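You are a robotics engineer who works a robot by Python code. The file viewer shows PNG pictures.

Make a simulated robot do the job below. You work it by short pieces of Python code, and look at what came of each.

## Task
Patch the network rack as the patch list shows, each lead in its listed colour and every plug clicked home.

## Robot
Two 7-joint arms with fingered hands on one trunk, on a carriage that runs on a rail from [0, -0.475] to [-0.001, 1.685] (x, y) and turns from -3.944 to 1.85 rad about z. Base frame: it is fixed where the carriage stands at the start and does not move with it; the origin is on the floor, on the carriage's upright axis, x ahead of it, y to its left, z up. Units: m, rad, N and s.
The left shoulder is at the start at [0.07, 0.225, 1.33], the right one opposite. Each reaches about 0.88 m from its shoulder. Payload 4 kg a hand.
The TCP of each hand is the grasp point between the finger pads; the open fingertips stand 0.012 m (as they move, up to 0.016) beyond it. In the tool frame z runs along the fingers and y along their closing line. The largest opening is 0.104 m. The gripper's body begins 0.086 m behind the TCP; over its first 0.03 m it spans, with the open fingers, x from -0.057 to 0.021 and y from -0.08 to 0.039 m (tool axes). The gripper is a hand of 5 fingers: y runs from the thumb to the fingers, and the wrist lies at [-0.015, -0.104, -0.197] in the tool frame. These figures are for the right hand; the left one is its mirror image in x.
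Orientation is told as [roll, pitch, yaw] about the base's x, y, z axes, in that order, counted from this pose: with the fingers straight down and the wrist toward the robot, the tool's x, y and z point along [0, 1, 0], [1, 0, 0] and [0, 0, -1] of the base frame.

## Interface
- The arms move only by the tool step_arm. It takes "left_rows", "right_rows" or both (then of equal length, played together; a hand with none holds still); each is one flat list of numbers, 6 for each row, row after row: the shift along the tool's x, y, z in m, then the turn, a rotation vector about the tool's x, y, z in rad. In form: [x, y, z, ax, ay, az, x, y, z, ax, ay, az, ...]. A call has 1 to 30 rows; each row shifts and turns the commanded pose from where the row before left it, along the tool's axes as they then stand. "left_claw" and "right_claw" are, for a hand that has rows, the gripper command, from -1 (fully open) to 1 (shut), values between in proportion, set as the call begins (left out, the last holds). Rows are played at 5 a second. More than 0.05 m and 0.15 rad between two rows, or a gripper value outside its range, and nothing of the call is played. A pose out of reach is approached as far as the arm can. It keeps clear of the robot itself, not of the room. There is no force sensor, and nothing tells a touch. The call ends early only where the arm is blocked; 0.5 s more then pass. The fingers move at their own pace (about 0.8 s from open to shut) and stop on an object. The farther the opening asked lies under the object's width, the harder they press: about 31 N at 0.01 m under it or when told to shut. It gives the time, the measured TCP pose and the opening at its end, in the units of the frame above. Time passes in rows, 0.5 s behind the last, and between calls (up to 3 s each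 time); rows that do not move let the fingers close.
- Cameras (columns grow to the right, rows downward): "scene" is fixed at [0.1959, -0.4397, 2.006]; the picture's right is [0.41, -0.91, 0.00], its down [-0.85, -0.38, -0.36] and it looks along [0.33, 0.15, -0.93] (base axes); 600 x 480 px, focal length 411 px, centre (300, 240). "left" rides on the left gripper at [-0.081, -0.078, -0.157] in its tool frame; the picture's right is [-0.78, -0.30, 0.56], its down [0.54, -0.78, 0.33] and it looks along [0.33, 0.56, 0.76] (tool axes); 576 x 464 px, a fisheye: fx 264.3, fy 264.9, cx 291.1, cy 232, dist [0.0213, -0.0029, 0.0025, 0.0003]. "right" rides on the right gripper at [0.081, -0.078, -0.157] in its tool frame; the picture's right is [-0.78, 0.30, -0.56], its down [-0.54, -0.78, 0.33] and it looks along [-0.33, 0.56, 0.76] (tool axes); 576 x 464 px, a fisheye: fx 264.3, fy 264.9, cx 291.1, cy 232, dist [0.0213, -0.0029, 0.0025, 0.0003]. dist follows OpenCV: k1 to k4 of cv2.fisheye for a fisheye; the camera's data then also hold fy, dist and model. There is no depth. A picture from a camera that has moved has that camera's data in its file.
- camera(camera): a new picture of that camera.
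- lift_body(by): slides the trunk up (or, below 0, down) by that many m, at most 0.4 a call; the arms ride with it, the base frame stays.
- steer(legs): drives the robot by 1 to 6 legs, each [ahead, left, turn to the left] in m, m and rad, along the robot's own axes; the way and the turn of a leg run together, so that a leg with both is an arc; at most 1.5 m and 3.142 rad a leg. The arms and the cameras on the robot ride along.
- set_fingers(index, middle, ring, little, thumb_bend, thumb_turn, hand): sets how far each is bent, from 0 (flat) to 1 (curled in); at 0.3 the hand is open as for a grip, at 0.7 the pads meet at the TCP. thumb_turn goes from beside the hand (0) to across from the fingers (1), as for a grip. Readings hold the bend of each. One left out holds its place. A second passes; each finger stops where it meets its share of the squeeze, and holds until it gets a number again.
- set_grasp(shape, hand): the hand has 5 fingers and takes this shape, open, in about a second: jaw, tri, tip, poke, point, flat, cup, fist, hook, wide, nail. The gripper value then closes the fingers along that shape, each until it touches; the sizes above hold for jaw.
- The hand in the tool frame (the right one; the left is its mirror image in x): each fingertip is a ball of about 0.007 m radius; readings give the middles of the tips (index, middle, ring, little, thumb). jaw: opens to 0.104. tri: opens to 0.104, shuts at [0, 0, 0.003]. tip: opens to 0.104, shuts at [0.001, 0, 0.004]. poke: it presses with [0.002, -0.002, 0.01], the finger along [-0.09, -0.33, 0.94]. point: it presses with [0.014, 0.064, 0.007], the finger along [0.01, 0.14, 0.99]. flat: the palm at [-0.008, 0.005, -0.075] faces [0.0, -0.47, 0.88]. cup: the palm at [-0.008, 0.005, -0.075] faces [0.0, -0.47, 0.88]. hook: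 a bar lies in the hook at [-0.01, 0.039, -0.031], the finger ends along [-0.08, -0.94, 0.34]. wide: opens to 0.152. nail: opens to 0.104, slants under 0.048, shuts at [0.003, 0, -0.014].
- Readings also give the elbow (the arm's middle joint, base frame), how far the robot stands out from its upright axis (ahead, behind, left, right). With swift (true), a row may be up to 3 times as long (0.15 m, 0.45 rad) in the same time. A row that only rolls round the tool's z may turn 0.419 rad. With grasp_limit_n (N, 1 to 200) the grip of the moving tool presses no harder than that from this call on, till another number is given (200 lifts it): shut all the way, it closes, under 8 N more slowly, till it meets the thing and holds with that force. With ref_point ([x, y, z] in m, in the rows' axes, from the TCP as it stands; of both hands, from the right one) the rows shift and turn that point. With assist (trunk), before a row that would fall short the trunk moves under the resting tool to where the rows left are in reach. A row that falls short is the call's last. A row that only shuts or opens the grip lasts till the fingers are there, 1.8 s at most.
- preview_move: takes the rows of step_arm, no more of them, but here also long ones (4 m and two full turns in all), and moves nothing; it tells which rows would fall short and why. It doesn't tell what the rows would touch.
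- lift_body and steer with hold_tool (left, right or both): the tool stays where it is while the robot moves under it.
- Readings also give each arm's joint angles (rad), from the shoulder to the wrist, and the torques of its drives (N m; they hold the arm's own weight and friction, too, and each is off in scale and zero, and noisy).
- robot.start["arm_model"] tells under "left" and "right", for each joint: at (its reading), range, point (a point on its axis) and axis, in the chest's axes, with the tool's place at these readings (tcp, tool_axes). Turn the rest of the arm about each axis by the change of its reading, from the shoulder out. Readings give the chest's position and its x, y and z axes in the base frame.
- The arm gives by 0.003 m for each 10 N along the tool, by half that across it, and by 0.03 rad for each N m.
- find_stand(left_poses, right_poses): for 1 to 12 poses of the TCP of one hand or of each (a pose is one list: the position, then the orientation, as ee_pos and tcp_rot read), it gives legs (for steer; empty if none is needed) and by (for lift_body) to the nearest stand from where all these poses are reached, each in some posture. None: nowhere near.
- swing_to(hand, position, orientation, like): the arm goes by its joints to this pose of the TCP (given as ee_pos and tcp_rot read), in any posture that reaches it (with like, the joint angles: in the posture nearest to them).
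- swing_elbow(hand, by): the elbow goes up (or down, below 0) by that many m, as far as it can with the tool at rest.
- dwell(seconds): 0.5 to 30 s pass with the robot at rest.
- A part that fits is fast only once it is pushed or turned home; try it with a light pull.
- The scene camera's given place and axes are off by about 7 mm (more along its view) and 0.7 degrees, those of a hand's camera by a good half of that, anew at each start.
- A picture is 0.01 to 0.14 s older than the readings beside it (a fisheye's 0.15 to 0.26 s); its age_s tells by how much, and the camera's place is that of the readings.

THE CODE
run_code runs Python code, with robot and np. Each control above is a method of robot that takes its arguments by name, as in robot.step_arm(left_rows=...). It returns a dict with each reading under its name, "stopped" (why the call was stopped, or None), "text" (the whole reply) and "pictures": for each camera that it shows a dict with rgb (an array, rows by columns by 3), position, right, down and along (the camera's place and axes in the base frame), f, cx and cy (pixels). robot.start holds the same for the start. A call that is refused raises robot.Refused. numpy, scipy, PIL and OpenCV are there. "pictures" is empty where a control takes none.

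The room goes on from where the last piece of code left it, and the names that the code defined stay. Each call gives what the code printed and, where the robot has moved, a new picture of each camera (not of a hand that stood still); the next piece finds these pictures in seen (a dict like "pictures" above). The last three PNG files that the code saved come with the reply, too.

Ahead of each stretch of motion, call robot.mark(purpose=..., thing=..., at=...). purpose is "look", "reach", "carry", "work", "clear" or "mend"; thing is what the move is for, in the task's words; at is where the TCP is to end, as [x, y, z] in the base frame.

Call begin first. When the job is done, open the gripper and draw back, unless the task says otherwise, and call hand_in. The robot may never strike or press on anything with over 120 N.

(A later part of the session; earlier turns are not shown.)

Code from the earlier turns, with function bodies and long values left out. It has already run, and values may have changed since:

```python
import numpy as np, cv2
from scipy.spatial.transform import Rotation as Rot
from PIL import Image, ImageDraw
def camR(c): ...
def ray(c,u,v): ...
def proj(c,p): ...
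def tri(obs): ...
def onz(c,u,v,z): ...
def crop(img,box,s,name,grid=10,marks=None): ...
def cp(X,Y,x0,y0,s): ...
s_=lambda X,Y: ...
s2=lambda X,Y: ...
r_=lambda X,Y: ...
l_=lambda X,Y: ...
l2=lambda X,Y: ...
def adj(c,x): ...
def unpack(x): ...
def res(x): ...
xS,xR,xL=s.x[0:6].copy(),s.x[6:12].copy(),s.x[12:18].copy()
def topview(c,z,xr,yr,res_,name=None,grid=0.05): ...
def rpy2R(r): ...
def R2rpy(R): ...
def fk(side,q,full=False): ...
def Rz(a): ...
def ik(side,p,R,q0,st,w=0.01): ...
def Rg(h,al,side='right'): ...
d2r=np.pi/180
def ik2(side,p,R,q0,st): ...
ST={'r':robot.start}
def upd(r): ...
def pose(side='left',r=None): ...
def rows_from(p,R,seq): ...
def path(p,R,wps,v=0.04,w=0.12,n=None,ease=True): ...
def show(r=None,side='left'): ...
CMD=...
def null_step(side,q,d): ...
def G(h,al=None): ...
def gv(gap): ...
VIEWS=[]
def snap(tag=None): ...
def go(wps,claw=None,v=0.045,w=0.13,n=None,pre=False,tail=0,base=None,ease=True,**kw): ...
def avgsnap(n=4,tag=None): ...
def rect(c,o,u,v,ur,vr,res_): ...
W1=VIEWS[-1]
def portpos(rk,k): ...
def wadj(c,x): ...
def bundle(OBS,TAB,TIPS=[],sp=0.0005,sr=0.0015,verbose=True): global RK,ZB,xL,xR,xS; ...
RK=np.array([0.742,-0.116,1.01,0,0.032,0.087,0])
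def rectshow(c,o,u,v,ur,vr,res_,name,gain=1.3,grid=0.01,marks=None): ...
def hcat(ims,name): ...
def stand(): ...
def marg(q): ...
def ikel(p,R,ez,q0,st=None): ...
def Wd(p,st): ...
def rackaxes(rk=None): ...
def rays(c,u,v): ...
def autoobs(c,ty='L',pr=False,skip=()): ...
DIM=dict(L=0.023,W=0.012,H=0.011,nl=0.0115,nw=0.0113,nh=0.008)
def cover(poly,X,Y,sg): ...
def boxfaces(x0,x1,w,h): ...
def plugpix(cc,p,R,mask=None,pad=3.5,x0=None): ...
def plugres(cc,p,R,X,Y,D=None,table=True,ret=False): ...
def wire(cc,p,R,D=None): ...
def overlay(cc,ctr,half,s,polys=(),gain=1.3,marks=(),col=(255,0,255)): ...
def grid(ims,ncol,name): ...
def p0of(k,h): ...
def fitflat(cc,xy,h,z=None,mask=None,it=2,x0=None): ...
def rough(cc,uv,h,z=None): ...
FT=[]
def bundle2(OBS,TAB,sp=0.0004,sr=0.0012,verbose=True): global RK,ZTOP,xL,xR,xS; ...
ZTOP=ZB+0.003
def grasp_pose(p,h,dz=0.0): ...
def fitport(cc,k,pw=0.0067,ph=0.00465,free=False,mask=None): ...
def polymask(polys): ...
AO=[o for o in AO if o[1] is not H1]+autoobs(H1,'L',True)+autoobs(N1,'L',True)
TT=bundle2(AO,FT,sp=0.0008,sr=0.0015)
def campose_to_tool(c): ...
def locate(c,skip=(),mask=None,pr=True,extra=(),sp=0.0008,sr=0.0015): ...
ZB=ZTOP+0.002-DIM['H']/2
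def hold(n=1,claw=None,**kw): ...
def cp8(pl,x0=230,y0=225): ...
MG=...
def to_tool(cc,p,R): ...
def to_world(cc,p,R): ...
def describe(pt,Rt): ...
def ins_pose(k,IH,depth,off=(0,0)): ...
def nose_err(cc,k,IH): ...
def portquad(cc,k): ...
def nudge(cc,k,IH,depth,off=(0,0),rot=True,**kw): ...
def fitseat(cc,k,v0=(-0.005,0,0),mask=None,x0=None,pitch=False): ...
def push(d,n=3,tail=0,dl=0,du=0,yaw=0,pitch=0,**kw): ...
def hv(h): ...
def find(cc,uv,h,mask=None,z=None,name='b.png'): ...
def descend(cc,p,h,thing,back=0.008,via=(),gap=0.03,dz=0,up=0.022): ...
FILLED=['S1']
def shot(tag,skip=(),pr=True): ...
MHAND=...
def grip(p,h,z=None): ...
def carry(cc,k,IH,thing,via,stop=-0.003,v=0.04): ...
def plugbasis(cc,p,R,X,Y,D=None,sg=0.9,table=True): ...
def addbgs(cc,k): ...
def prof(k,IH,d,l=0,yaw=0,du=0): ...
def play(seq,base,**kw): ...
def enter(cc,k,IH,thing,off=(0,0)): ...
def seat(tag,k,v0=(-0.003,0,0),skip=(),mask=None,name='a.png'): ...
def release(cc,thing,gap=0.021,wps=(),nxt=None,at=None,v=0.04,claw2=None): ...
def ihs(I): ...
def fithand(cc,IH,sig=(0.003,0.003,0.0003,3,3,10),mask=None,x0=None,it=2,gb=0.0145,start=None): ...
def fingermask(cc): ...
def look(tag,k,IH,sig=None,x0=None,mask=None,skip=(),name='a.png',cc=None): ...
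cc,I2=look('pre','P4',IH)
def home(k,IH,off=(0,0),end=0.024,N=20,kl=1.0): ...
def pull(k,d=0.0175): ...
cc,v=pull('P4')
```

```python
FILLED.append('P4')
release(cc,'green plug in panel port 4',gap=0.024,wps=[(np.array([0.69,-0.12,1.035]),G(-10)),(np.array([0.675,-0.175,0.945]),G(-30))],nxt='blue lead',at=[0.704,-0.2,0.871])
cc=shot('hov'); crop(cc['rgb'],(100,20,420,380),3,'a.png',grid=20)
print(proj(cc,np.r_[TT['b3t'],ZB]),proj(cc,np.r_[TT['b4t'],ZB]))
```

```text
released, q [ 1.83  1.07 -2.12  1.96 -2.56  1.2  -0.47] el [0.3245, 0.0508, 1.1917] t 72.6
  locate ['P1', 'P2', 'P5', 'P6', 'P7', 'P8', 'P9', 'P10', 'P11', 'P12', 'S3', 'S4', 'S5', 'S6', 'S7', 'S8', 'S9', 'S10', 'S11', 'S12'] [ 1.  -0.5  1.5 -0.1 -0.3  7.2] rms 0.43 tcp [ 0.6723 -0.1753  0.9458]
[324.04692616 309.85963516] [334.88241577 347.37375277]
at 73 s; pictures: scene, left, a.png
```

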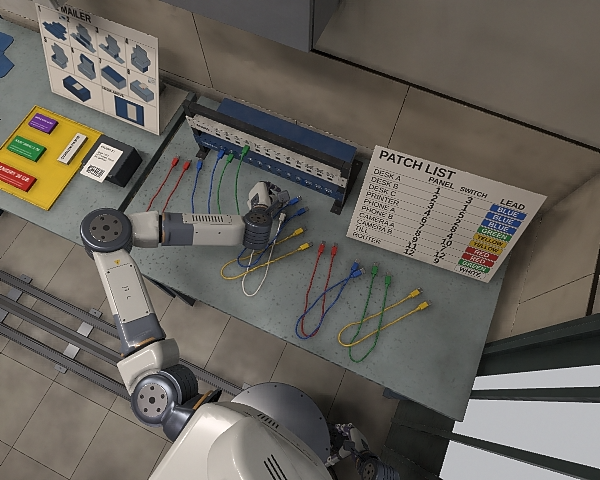

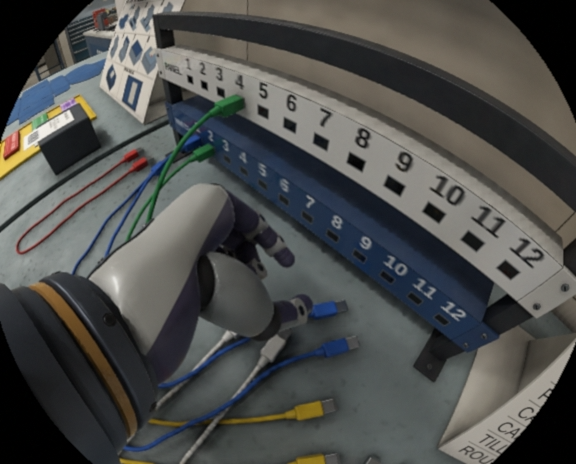

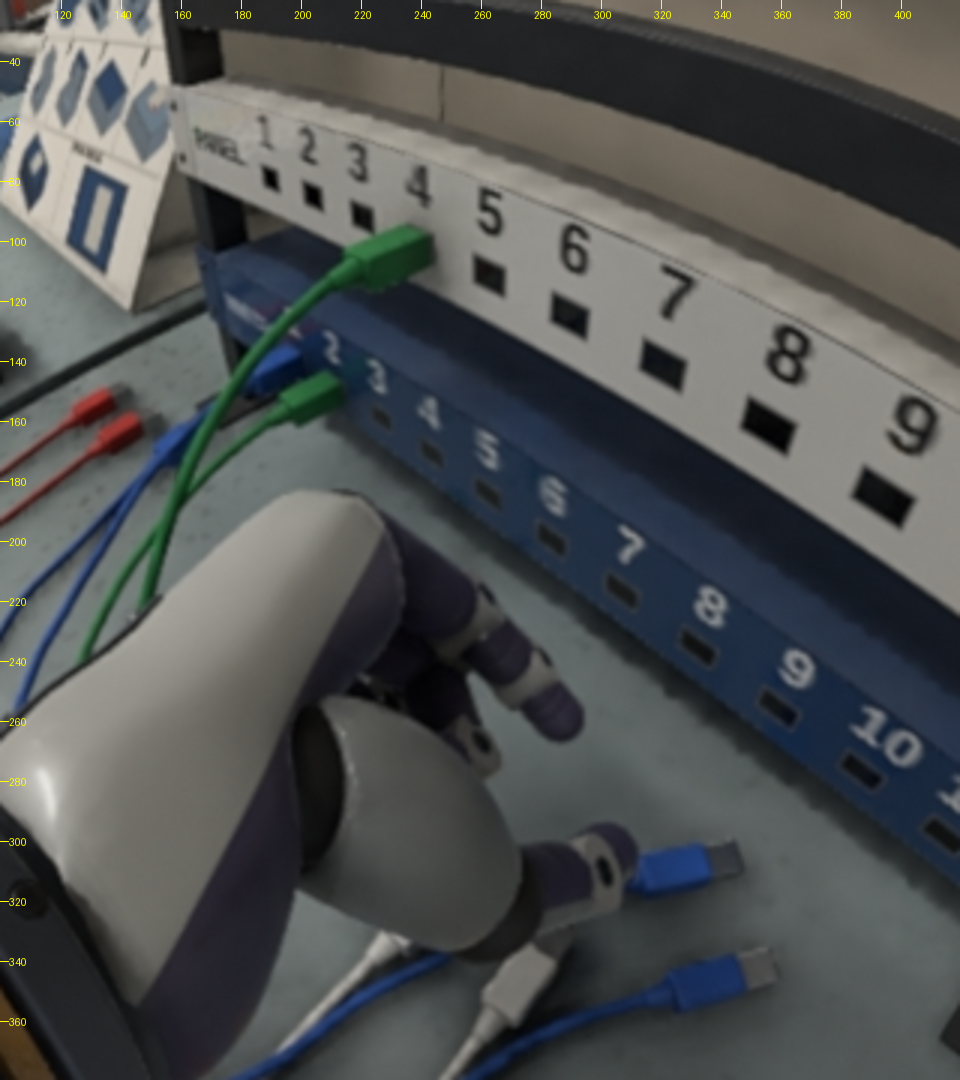

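```python
HOV=cc
sel=[c for c in VIEWS if c['tag'] in('way2','hov1','near1','lift1','pre1','hov2','hov')]+[c for c in VIEWS if c['tag']=='shut'][:1]
AO2=[]
for c in sel:
    sk=() if c['tag'] in('way2','hov1','near1','lift1') else (('S1',) if c['tag'] in('pre1','hov2','shut') else ('S1','S2'))
    if c is VIEWS[-1]: sk=('S1','S2','P4','P3')
    c_=locate(c,skip=sk,mask=MHAND,pr=False,sp=0.001)
    AO2+=[('L',c,k,uv[0],uv[1],sg) for k,_,uv,sg in c_['obs']]
AO2+=[o for o in AO if o[1] is W1]
old=(xL.copy(),RK.copy(),ZTOP)
TT=bundle2(AO2,FT,sp=0.001,sr=0.002)
print('port-to-bench before',old[1][2]-old[2],'now',RK[2]-ZTOP)
```

```text
cost 42.2 359
xL [ 2.7 -0.1 -0.1 -1.4  0.3  3.5] [1.3 2.1 2.5 0.8 2.5 3. ]
RK [ 7.39940e+02 -1.19530e+02  1.01252e+03  2.82000e+00  3.11100e+01
  8.50800e+01 -2.30000e-01] [1.5 1.4 3.1 3.4 0.1 0.4 0.2] ZTOP 0.867 3.3
   way2 [ 0.8  0.3 -0.6 -1.4 -0.5  0.7]
   hov1 [-1.  -0.2  0.8  0.2  0.5 -0.1]
   near1 [ 0.5  0.  -0.4  0.4 -0.7 -0.1]
   lift1 [-0.1 -0.3  0.   0.1 -0.1  0.2]
   pre1 [ 1.5  1.1  0.2 -1.3 -1.3  1.5]
   hov2 [-0.  -0.8  0.6  1.2 -1.  -1.1]
   hov [-1.3  1.7 -0.   0.3  0.3 -3.6]
   hov [-0.3 -0.4  1.4 -1.1  0.   7.3]
   shut [ 0.1 -0.9 -0.7  0.9 -0.6 -0.6]
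   way1 [-0.2 -0.3 -0.7  1.   2.4 -7.1]
port-to-bench before 0.1455934720767137 now 0.14551338009548387
at 73 s; pictures: none, as the robot has not moved
```

```python
xL,RK,ZTOP=old
SR=np.array([0.0015,0.0015,0.004])
def shot(tag,skip=(),pr=True):
    c=avgsnap(4,tag); c['old']=False; VIEWS.append(c); return locate(c,skip=tuple(FILLED)+tuple(skip),mask=MHAND,pr=pr,sp=0.001,sr=SR)
def grip(p,h,z=None,N=12):
    hold(4,1.0,grasp_limit_n=N); cc=shot('shut',pr=False); pg,hg,e=fitflat(cc,p,h,mask=MG,z=z); IH=to_tool(cc,pg,Rz(hg*d2r)); print('  moved',((pg-p)*1000).round(1),round(hg-h,1),'in hand',ihs(IH),round(e,2),'tcp z',cc['tool'][0][2].round(4),'ports',len(cc['obs']))
    grid([overlay(cc,(300,278),(40,30),7,gain=1.6),overlay(cc,(300,278),(40,30),7,wire(cc,pg,Rz(hg*d2r)),gain=1.6)],2,'a.png'); return cc,IH
cc=locate(VIEWS[-1],skip=FILLED+['P3'],mask=MHAND,sp=0.001,sr=SR)
pb4,hb4=find(cc,(335,347),-35,name='c.png'); pb3,hb3=find(cc,(324,309),-35)
descend(cc,pb3,hb3,'blue lead')
cc,IH=grip(pb3,hb3)
```

```text
locate ['P1', 'P2', 'P5', 'P6', 'P7', 'P8', 'P9', 'P10', 'P11', 'P12', 'S3', 'S4', 'S5', 'S6', 'S7', 'S8', 'S9', 'S10', 'S11', 'S12'] [ 1.1 -0.6  1.5  0.1 -0.2  7.7] rms 0.41 tcp [ 0.6723 -0.1753  0.9458]
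  plug [ 0.6921 -0.2405  0.8646] -33.6 fit 0.5
  plug [ 0.715  -0.2079  0.8646] -36.0 fit 0.39
  down: err [-0.9  0.3  1.1] [ 2.  1. -4.] q [ 1.69  0.95 -2.16  1.78 -2.67  1.01 -0.4 ] gap 0.0308
  gap 0.0086 tips [-0.0008, 0.0097, 0.0052] [-0.0017, -0.0162, 0.0035] tq [12.09, -1.12, 4.55, 0.32, -0.28, -0.01, -0.2] t 75.4
  moved [ 0.  -0.4  0. ] -1.7 in hand [16.3 -0.7 -8.3] [ 0.  -0.1 -1.6] 0.46 tcp z 0.873 ports 20
at 76 s; pictures: scene, left, c.png, b.png, a.png
```

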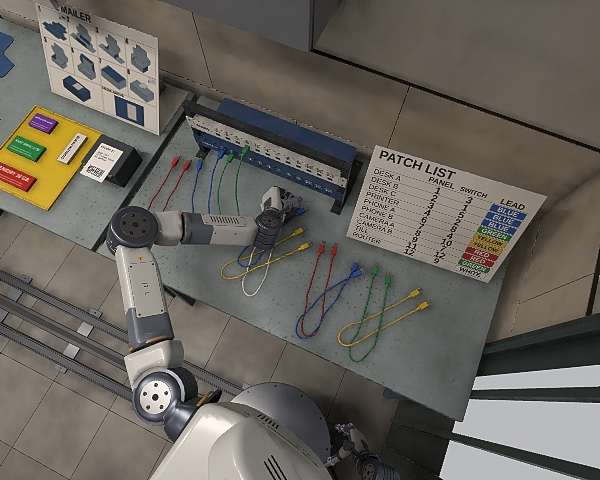

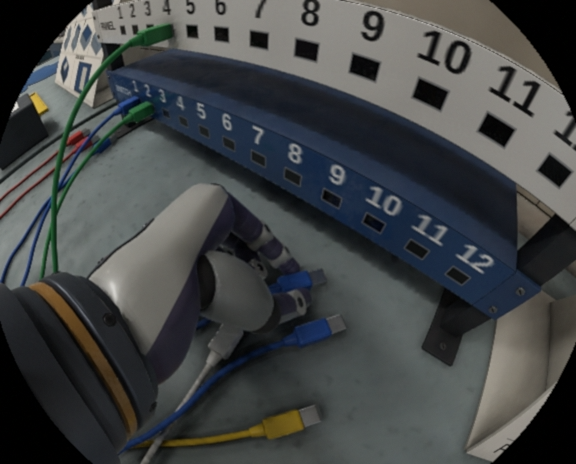

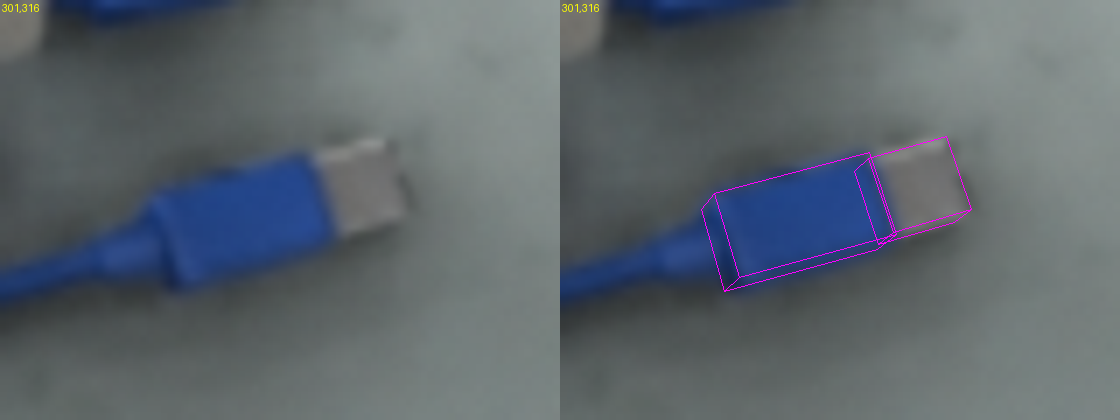

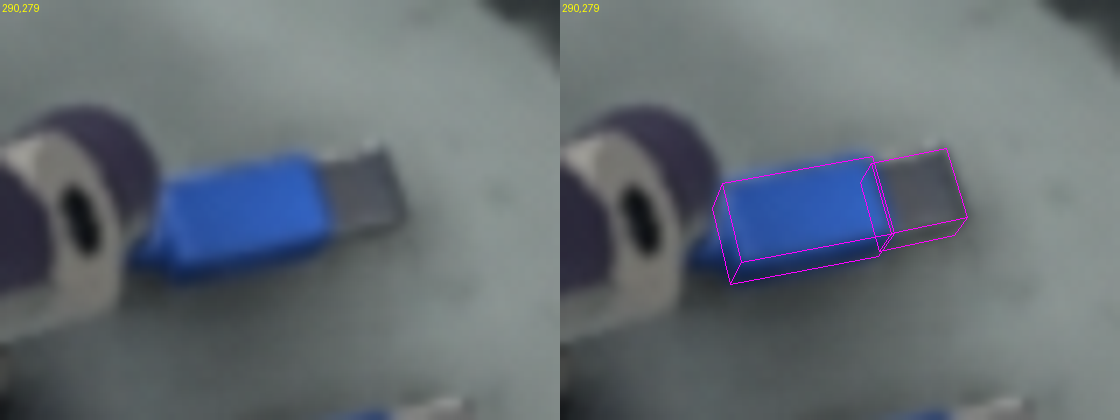

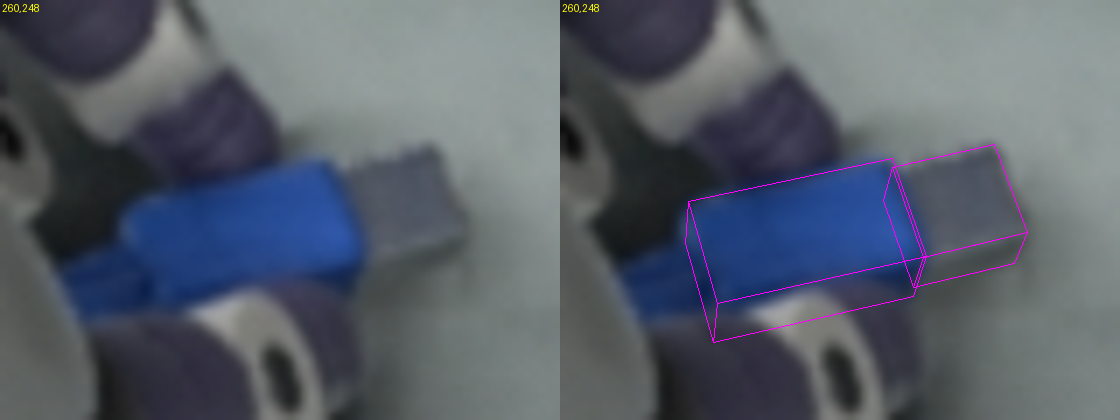

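```python
def trace(c1,pl1,c2,pl2):
    pl2=np.array(pl2,float); t=np.linspace(0,len(pl2)-1,60); d2=np.c_[np.interp(t,range(len(pl2)),pl2[:,0]),np.interp(t,range(len(pl2)),pl2[:,1])]
    for u,v in pl1:
        best=min((tri([(c1,u,v),(c2,a,b)]) for a,b in d2),key=lambda z:np.abs(z[1]).sum()); print(best[0].round(3),np.abs(best[1]).sum().round(1))
sc=adj(robot.camera(camera='scene')['pictures']['scene'],xS)
crop(sc['rgb'],(170,120,330,280),6,'a.png')
trace(cc,[(137,40),(107,63),(85,92),(70,120),(58,160),(54,200),(52,260)],sc,[(245,152),(241,162),(238,175),(237,190),(238,205),(239,215),(240,230)])
```

```text
[ 0.711 -0.048  1.014] 1.0
[ 0.684 -0.051  1.006] 0.4
[ 0.664 -0.053  0.995] 2.0
[ 0.646 -0.058  0.984] 2.7
[ 0.627 -0.064  0.967] 2.5
[ 0.612 -0.07   0.948] 1.2
[ 0.585 -0.083  0.921] 0.1
at 76 s; pictures: a.png
```

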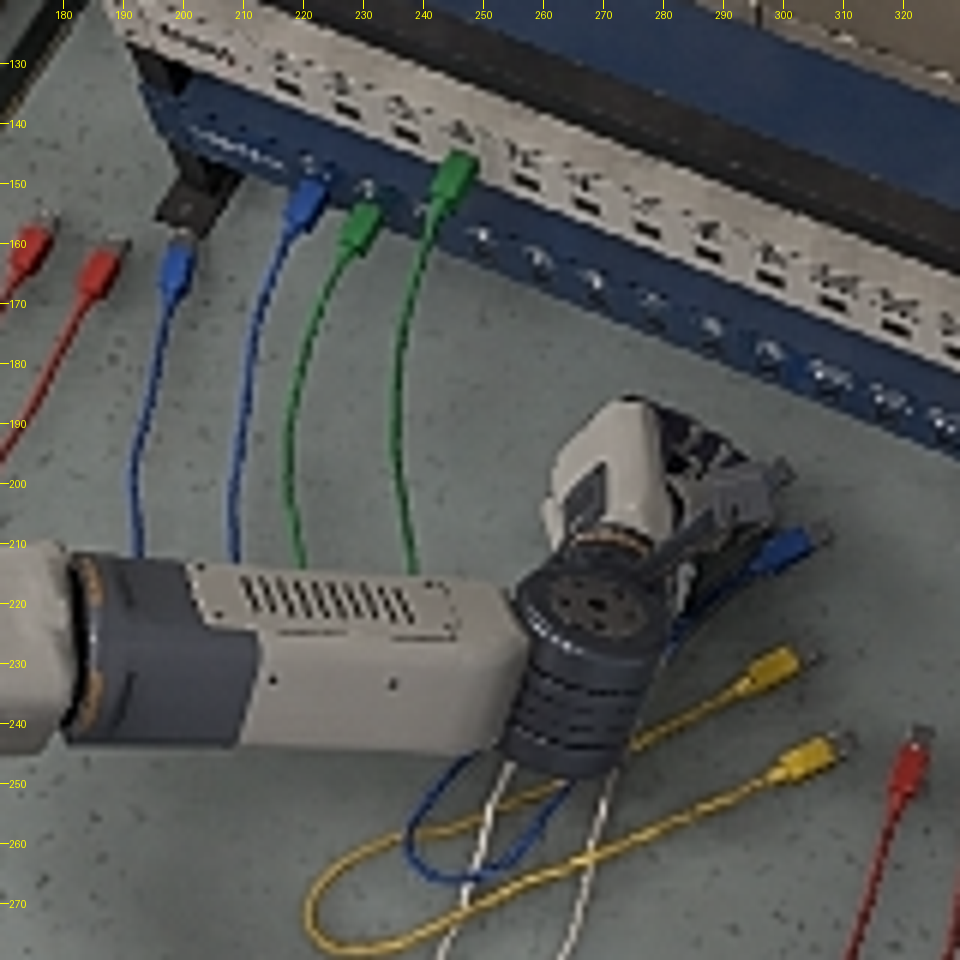

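```python
p,R=CMD['left']
carry(cc,'S3',IH,'blue lead, plug to switch port 3',[(p+[-0.004,0.002,0.03],R),(np.array([0.688,-0.15,0.945]),G(-12)),(np.array([0.684,-0.09,0.938]),G(0)),(np.array([0.684,-0.018,0.937]),G(0))],v=0.03,stop=-0.006)
cc,I2=look('pre','S3',IH)
```

```text
carry rows 14 q [ 1.82  1.07 -2.15  1.63 -2.4   1.35 -0.34] gap 0.0104 t 78.5
  in hand [15.8 -0.  -8.7] [-0.2 -0.1 -1.1] fit 0.67 shift [ 0.6  0.6 -0. ] | free [15.8 -0.  -8.7] [-0.5 -0.1 -1.1] | tips [-1.2 10.7  4.4] [ -0.8 -15.5   3.1]
  nose (in,left,up) mm [-4.3 -0.9 -3. ] rot deg [-0.4  0.1  0.4] tq [-0.96, 0.37, -0.08] ports 10
at 79 s; pictures: scene, left, a.png
```

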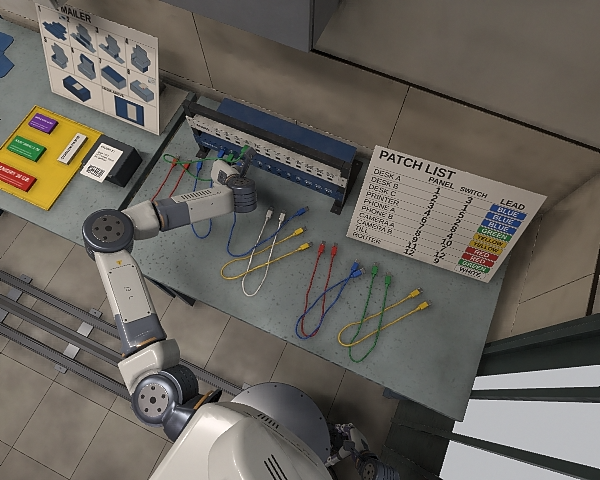

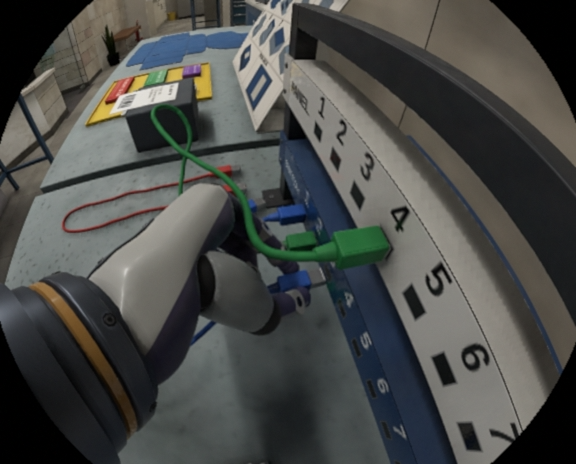

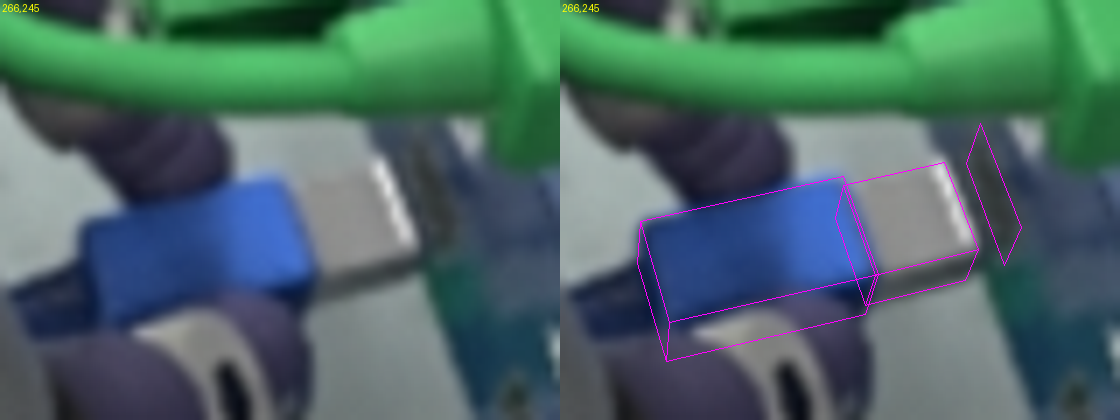

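```python
nudge(cc,'S3',I2,-0.002,tail=1,w=0.05,rot=False)
cc,I2=look('pre','S3',IH)
```

```text
rows 2 err mm [-0.   1.7  0. ] mrad [1. 2. 1.] gap 0.0104 q [ 1.83  1.07 -2.14  1.62 -2.4   1.35 -0.35] t 79.4
  in hand [15.9 -0.1 -8.6] [-0.3 -0.  -1.6] fit 1.06 shift [0.5 0.7 0. ] | free [15.9 -0.1 -8.7] [-1.2  0.4 -1.5] | tips [-1.2 10.7  4.4] [ -0.8 -15.5   3.1]
  nose (in,left,up) mm [-1.5  0.1  1.4] rot deg [-0.5  0.2 -0.1] tq [-0.82, 0.33, -0.14] ports 10
at 80 s; pictures: scene, left, a.png
```

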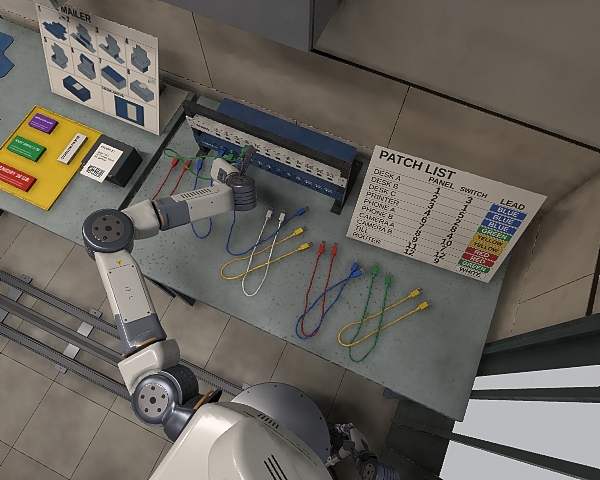

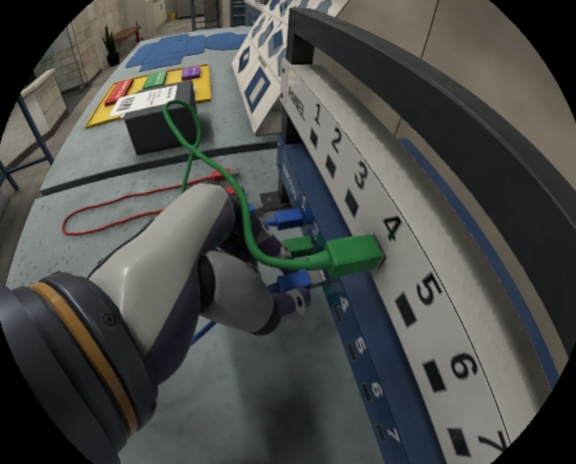

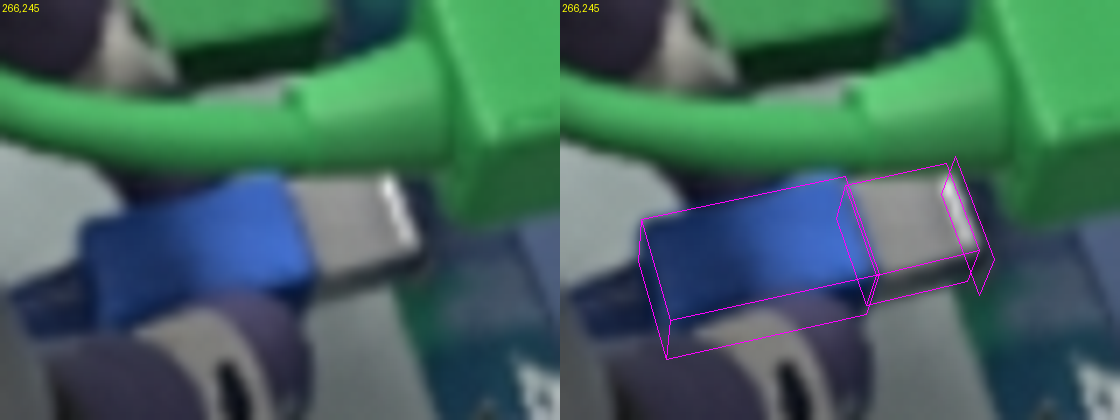

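```python
def enter(cc,k,IH,thing,off=(0,0),d0=-0.001):
    robot.mark(purpose='work',thing=thing,at=[float(a) for a in ins_pose(k,IH,0.012)[0]])
    l,du=off
    play([prof(k,IH,d0,l,0,du),prof(k,IH,0.0005,l,0,du),prof(k,IH,0.003,l-0.0002,0,du),prof(k,IH,0.0065,l-0.0012,0.8,du)],cc['tool'],left_claw=1.0)
    return seat('enter',k,(-0.008,0,0))
cc,v=enter(cc,'S3',I2,'blue plug into switch port 3',d0=-0.0015)
```

```text
seat S3 gap mm 9.2 left 0.2 yaw -0.4 fit 0.84
  tcp rel port [-23.5  -0.3   7.8] cmd [-21.4  -1.6   8.6] tq [-1.21, -0.3, -0.03] gap 0.0098
at 81 s; pictures: scene, left, a.png
```

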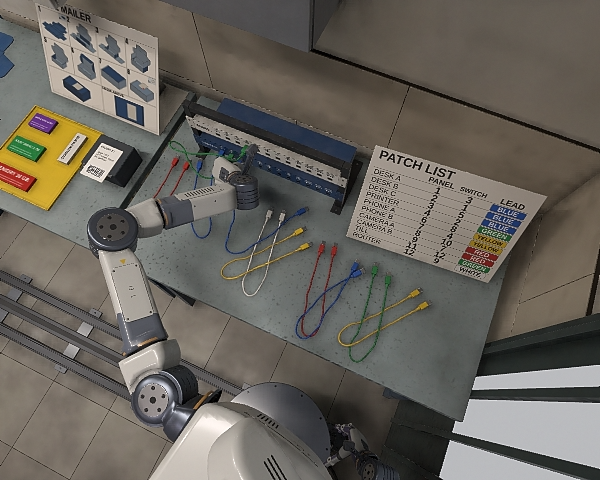

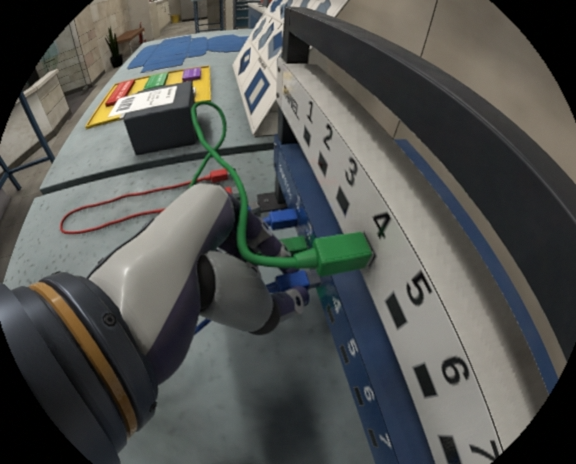

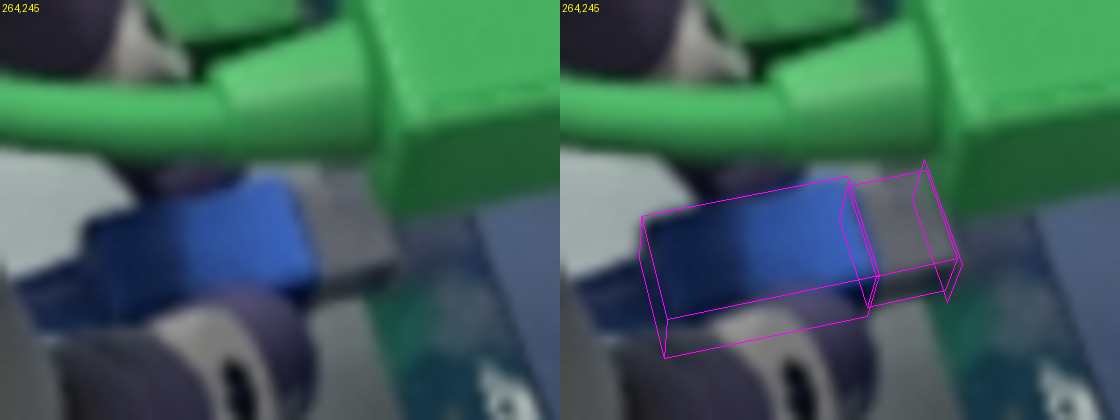

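```python
cc,v=home('S3',I2,end=0.0235); A=Image.open('a.png').copy()
crop(cc['rgb'],(270,200,400,310),8,'b.png')
```

```text
seat S3 gap mm 3.3 left 2.8 yaw 0.3 fit 1.16
  tcp rel port [-13.3  -1.1   9.9] cmd [-4.4 -5.5  8.6] tq [-2.75, -2.74, 0.14] gap 0.0066
at 83 s; pictures: scene, left, a.png, b.png
```

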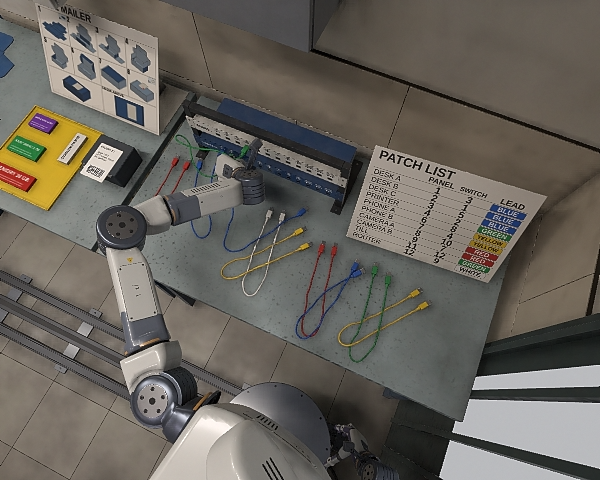

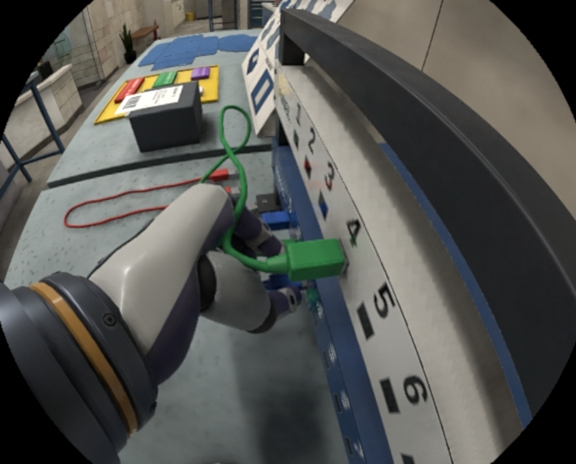

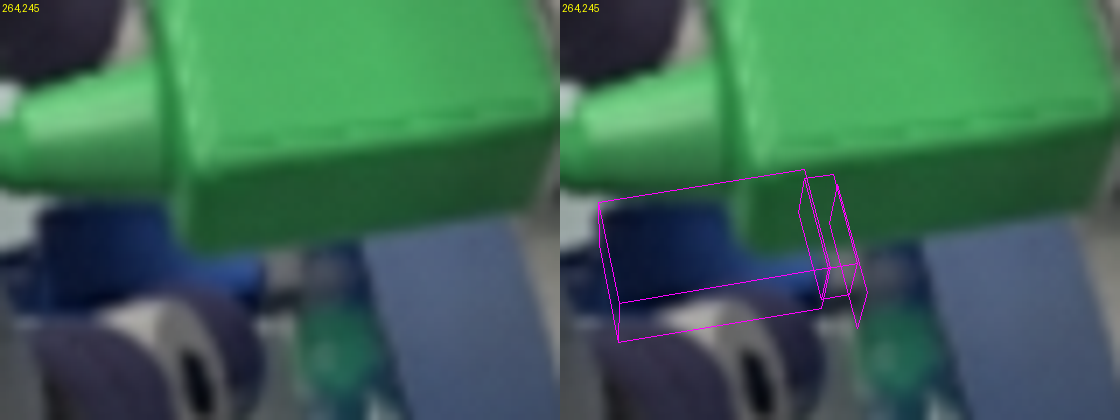

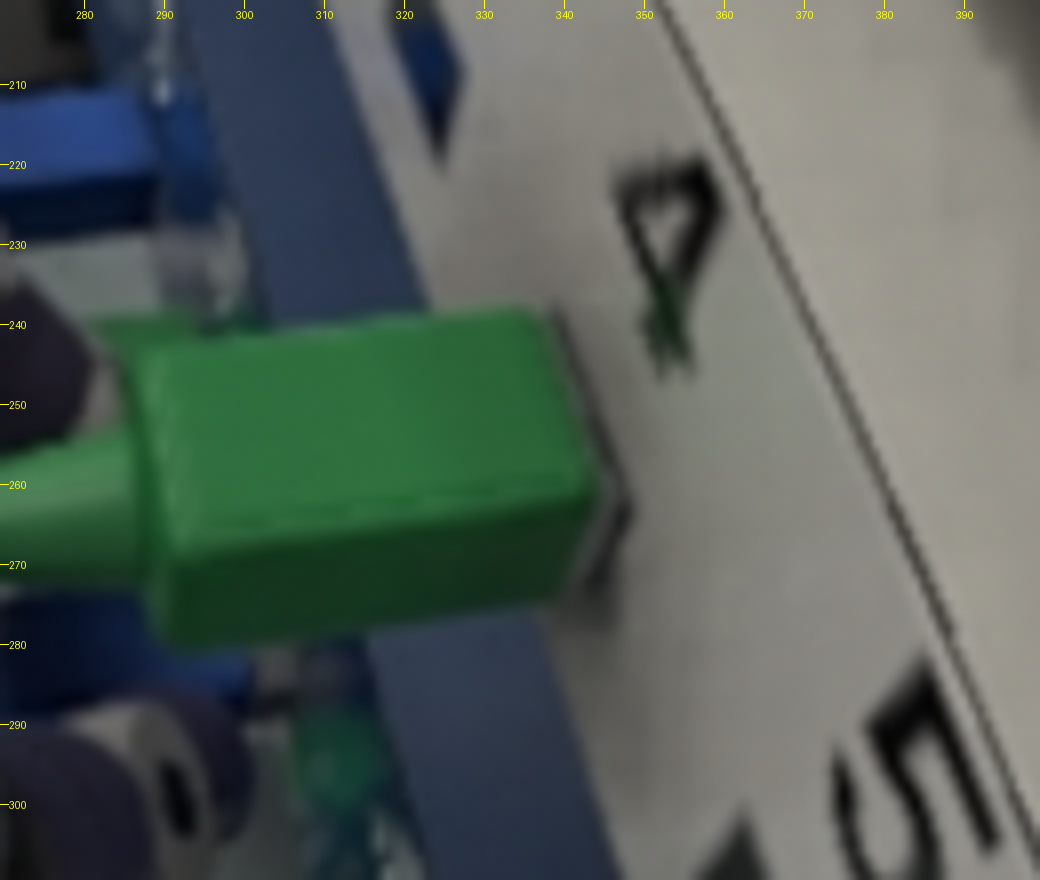

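```python
push(0.0015,2,dl=-0.001,du=0.0035)
cc,v=seat('home','S3',(-0.001,0,0))
crop(cc['rgb'],(270,200,400,310),8,'b.png')
```

```text
rows 2 err mm [-10.4   6.2  -1.5] mrad [4. 9. 0.] gap 0.0066 q [ 1.79  0.98 -2.12  1.5  -2.35  1.37 -0.35] t 83.4
  seat S3 gap mm 1.8 left 4.3 yaw 6.4 fit 1.43
  tcp rel port [-11.4  -1.3  10.8] cmd [-2.9 -6.5 12.1] tq [-3.23, -2.66, 0.2] gap 0.0066
at 84 s; pictures: scene, a.png, b.png
```

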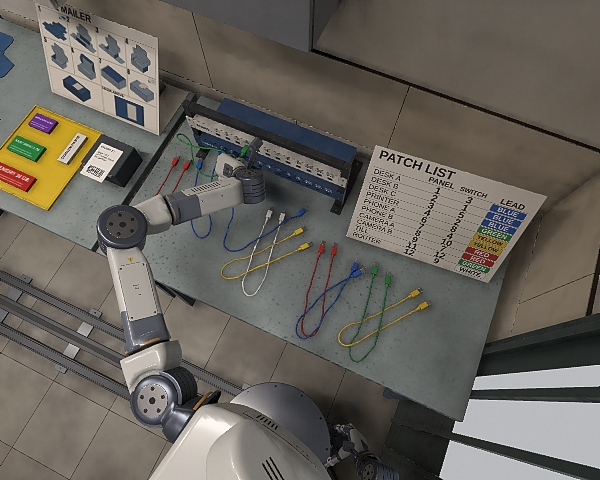

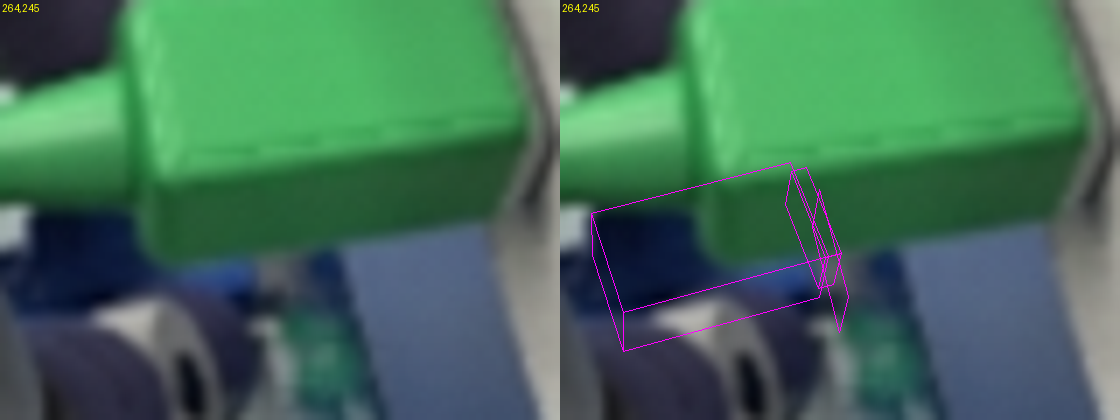

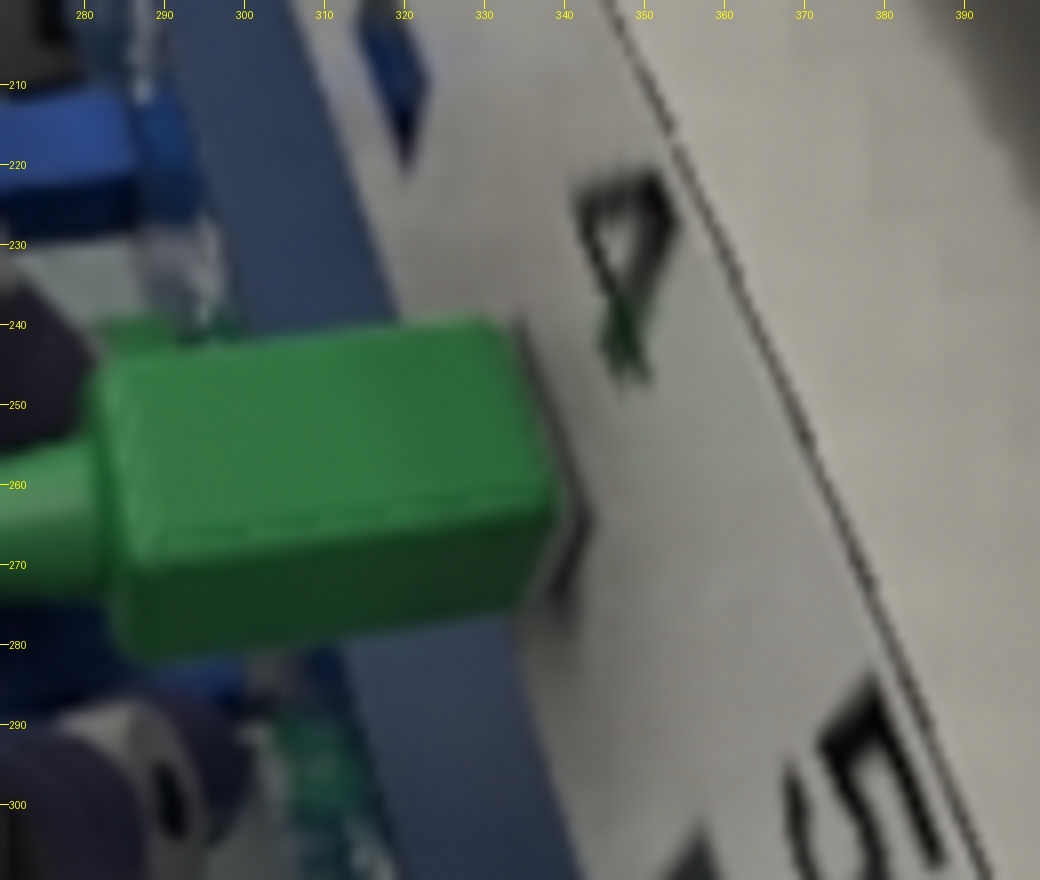

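```python
def nominal(cc,k,gap,left=0,yaw=0):
    u,n,up=rackaxes(); D=dict(DIM); D['nl']=max(gap,0.0003); return wire(cc,portpos(RK,k)-n*gap-u*left,Rz(RK[3]+yaw*d2r),D)+[portquad(cc,k)]
cprev=locate(VIEWS[-2],skip=FILLED+['S3'],mask=MHAND,sp=0.001,sr=SR)
grid([overlay(c_,(288,284),(28,18),10,w,gain=2.5) for c_ in (cprev,cc) for w in ([],nominal(c_,'S3',0.0033))],2,'a.png')
print(ST['r']['left_fingertips'],[o[0] for o in cc['obs']])
```

```text
locate ['P1', 'P2', 'P3', 'P5', 'P6', 'S4', 'S5', 'S6', 'S7'] [-0.3  0.3  0.3 -0.5 -0.3 -0.2] rms 1.25 tcp [ 0.7267 -0.0135  0.938 ]
[[-0.0006, 0.0114, 0.0057], [0.0081, -0.0025, -0.0586], [0.0246, -0.005, -0.0647], [0.0375, -0.0064, -0.0697], [0.006, -0.0096, 0.0012]] ['P1', 'P2', 'P3', 'P5', 'P6', 'S5', 'S6', 'S7']
at 84 s; pictures: a.png
```

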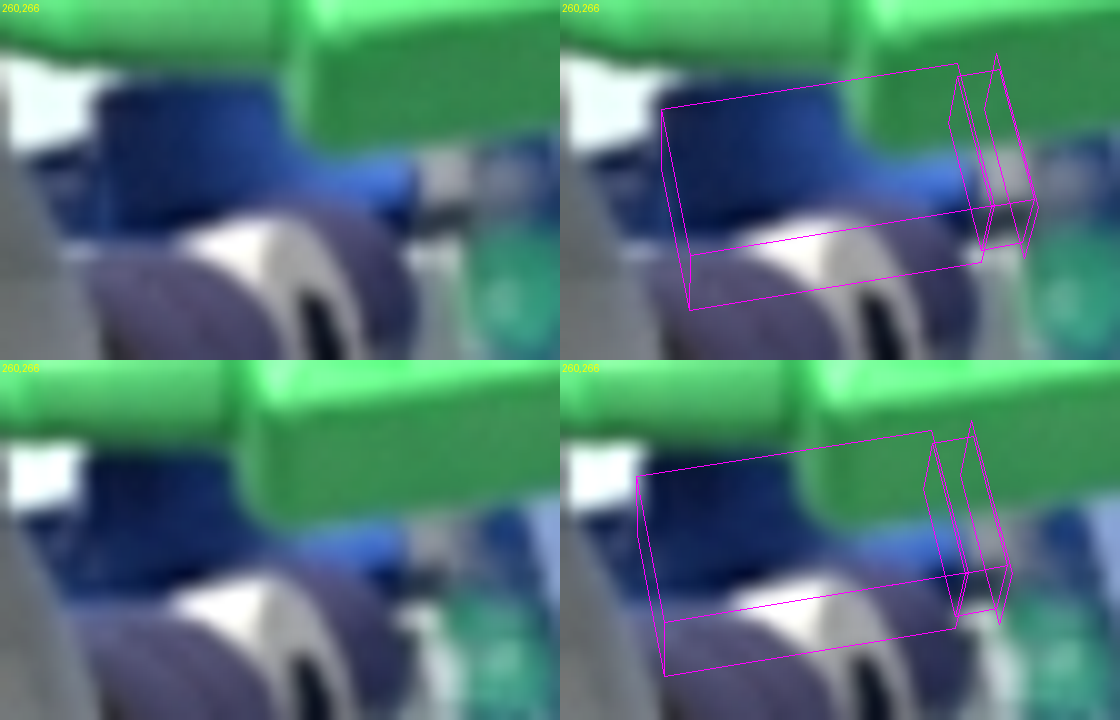

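```python
def jac(q):
    T,A=fk('left',q); J=np.zeros((6,7))
    for i in range(7):
        q2=q.copy(); q2[i]+=1e-5; T2,A2=fk('left',q2); J[:3,i]=(T2-T)/1e-5; J[3:,i]=Rot.from_matrix(A2@A.T).as_rotvec()/1e-5
    Rb=Rz(stand()[1]); return np.r_[Rb@J[:3],Rb@J[3:]]
def force(tq,tq0,q):
    J=jac(np.array(q,float))[:3]; w=1/np.array([1.2,1.2,.8,.8,.2,.2,.08])
    return np.linalg.lstsq(J.T*w[:,None],(np.array(tq)-tq0)*w,rcond=None)[0].round(1)
t0=np.array([13.6,-2.8,6.3,-1.1,-0.9,0.25,-0.11]); q=[1.8,1.1,-2.14,1.5,-2.42,1.25,-0.42]
for n_,t in [('in1',[14.55,-3.77,7.0,-1.04,-1.2,-0.32,-0.02]),('in2',[15.16,-4.97,7.76,-2.52,-1.62,-0.83,0.1]),('in3',[15.52,-5.32,7.52,-1.47,-1.6,-1.0,0.08]),('in4',[16.87,-7.06,8.9,-1.68,-1.92,-1.98,0.18]),('in5',[17.72,-7.57,9.55,-2.31,-2.32,-2.4,0.16]),('pull',[13.56,-0.11,5.22,-2.04,-0.75,1.91,0.05])]: print(n_,force(t,t0,q))
print('now',ST['r']['left_joint torques'],force(ST['r']['left_joint torques'],t0,ST['r']['left_joint angles']))
print(jac(np.array(q))[:3].round(2))
```

```text
in1 [ 3.4 -0.6  0.1]
in2 [ 9.   0.9 -0.9]
in3 [ 8.5 -0.5 -0.6]
in4 [13.9 -1.6 -1.1]
in5 [17.4 -1.2 -1.3]
pull [-7.5  3.1  3.6]
now [21.94, -8.12, 10.75, -2.6, -3.23, -2.66, 0.2] [17.  -3.7  3.7]
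[[ 0.22 -0.25  0.2  -0.08 -0.1  -0.14  0.02]
 [-0.03  0.55 -0.19 -0.44 -0.07  0.18  0.01]
 [ 0.57 -0.08  0.36 -0.11 -0.15  0.01  0.03]]
at 84 s; pictures: none, as the robot has not moved
```

```python
push(-0.001,3,dl=-0.001,du=-0.0015,yaw=5,left_claw=1.0,grasp_limit_n=200)
cc,v=seat('home','S3',(-0.001,0,0)); print(ST['r']['left_fingertips'],force(ST['r']['left_joint torques'],t0,ST['r']['left_joint angles']))
grid([overlay(cc,(292,280),(28,22),10,w,gain=2.2) for w in ([],nominal(cc,'S3',0.0))],2,'a.png')
```

```text
rows 3 err mm [-7.4  5.9 -0.4] mrad [ 1. -0.  4.] gap 0.0046 q [ 1.77  0.93 -2.11  1.46 -2.32  1.44 -0.28] t 84.4
  seat S3 gap mm 1.0 left 2.6 yaw 1.5 fit 1.66
  tcp rel port [-9.9 -4.  11.3] cmd [-3.8 -7.8 10.6] tq [-2.37, -1.93, -0.05] gap 0.0046
[[-0.0003, 0.0143, 0.0049], [0.0081, -0.0025, -0.0586], [0.0246, -0.005, -0.0647], [0.0375, -0.0064, -0.0697], [0.007, -0.0057, -0.0001]] [12.2 -2.5  0.8]
at 85 s; pictures: scene, left, a.png
```

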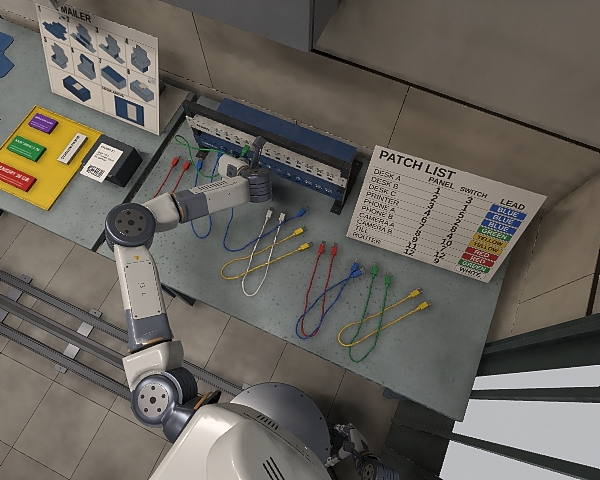

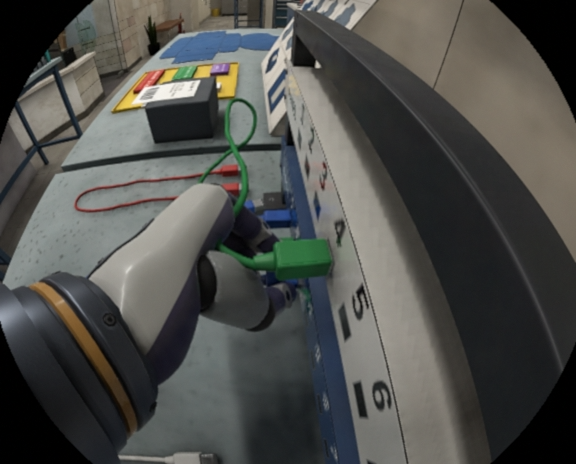

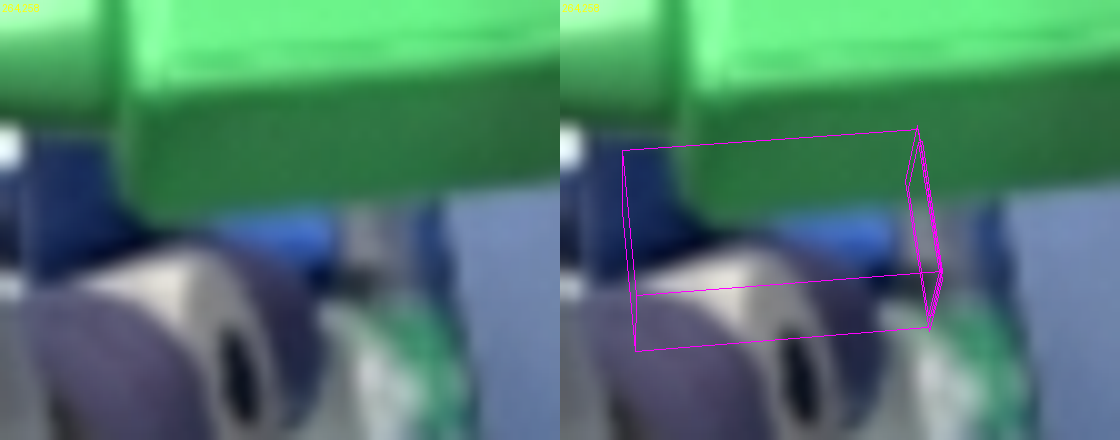

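```python
sh=[c for c in VIEWS if c['tag']=='shut'][1]; c_=locate(sh,skip=('S1','S2'),mask=MHAND,sp=0.001,sr=SR)
ims=[overlay(c_,(284,150),(28,25),10,w,gain=2.0) for w in ([],nominal(c_,'S1',0)+nominal(c_,'S2',0))]
ims+=[overlay(cc,(318,258),(56,50),5,w,gain=1.6) for w in ([],nominal(cc,'P4',0)+nominal(cc,'S1',0))]
grid(ims,2,'a.png')
c_=cprev; grid([overlay(c_,(318,258),(45,30),12,w,gain=1.6) for w in (nominal(c_,'P4',0),)],1,'b.png')
```

```text
locate ['P2', 'P3', 'P4', 'P5', 'P6', 'P7', 'S6', 'S7'] [ 1.1  1.3  1.4  0.9 -0.5 -0.1] rms 0.4 tcp [ 0.7358 -0.0458  0.8728]
at 85 s; pictures: a.png, b.png
```

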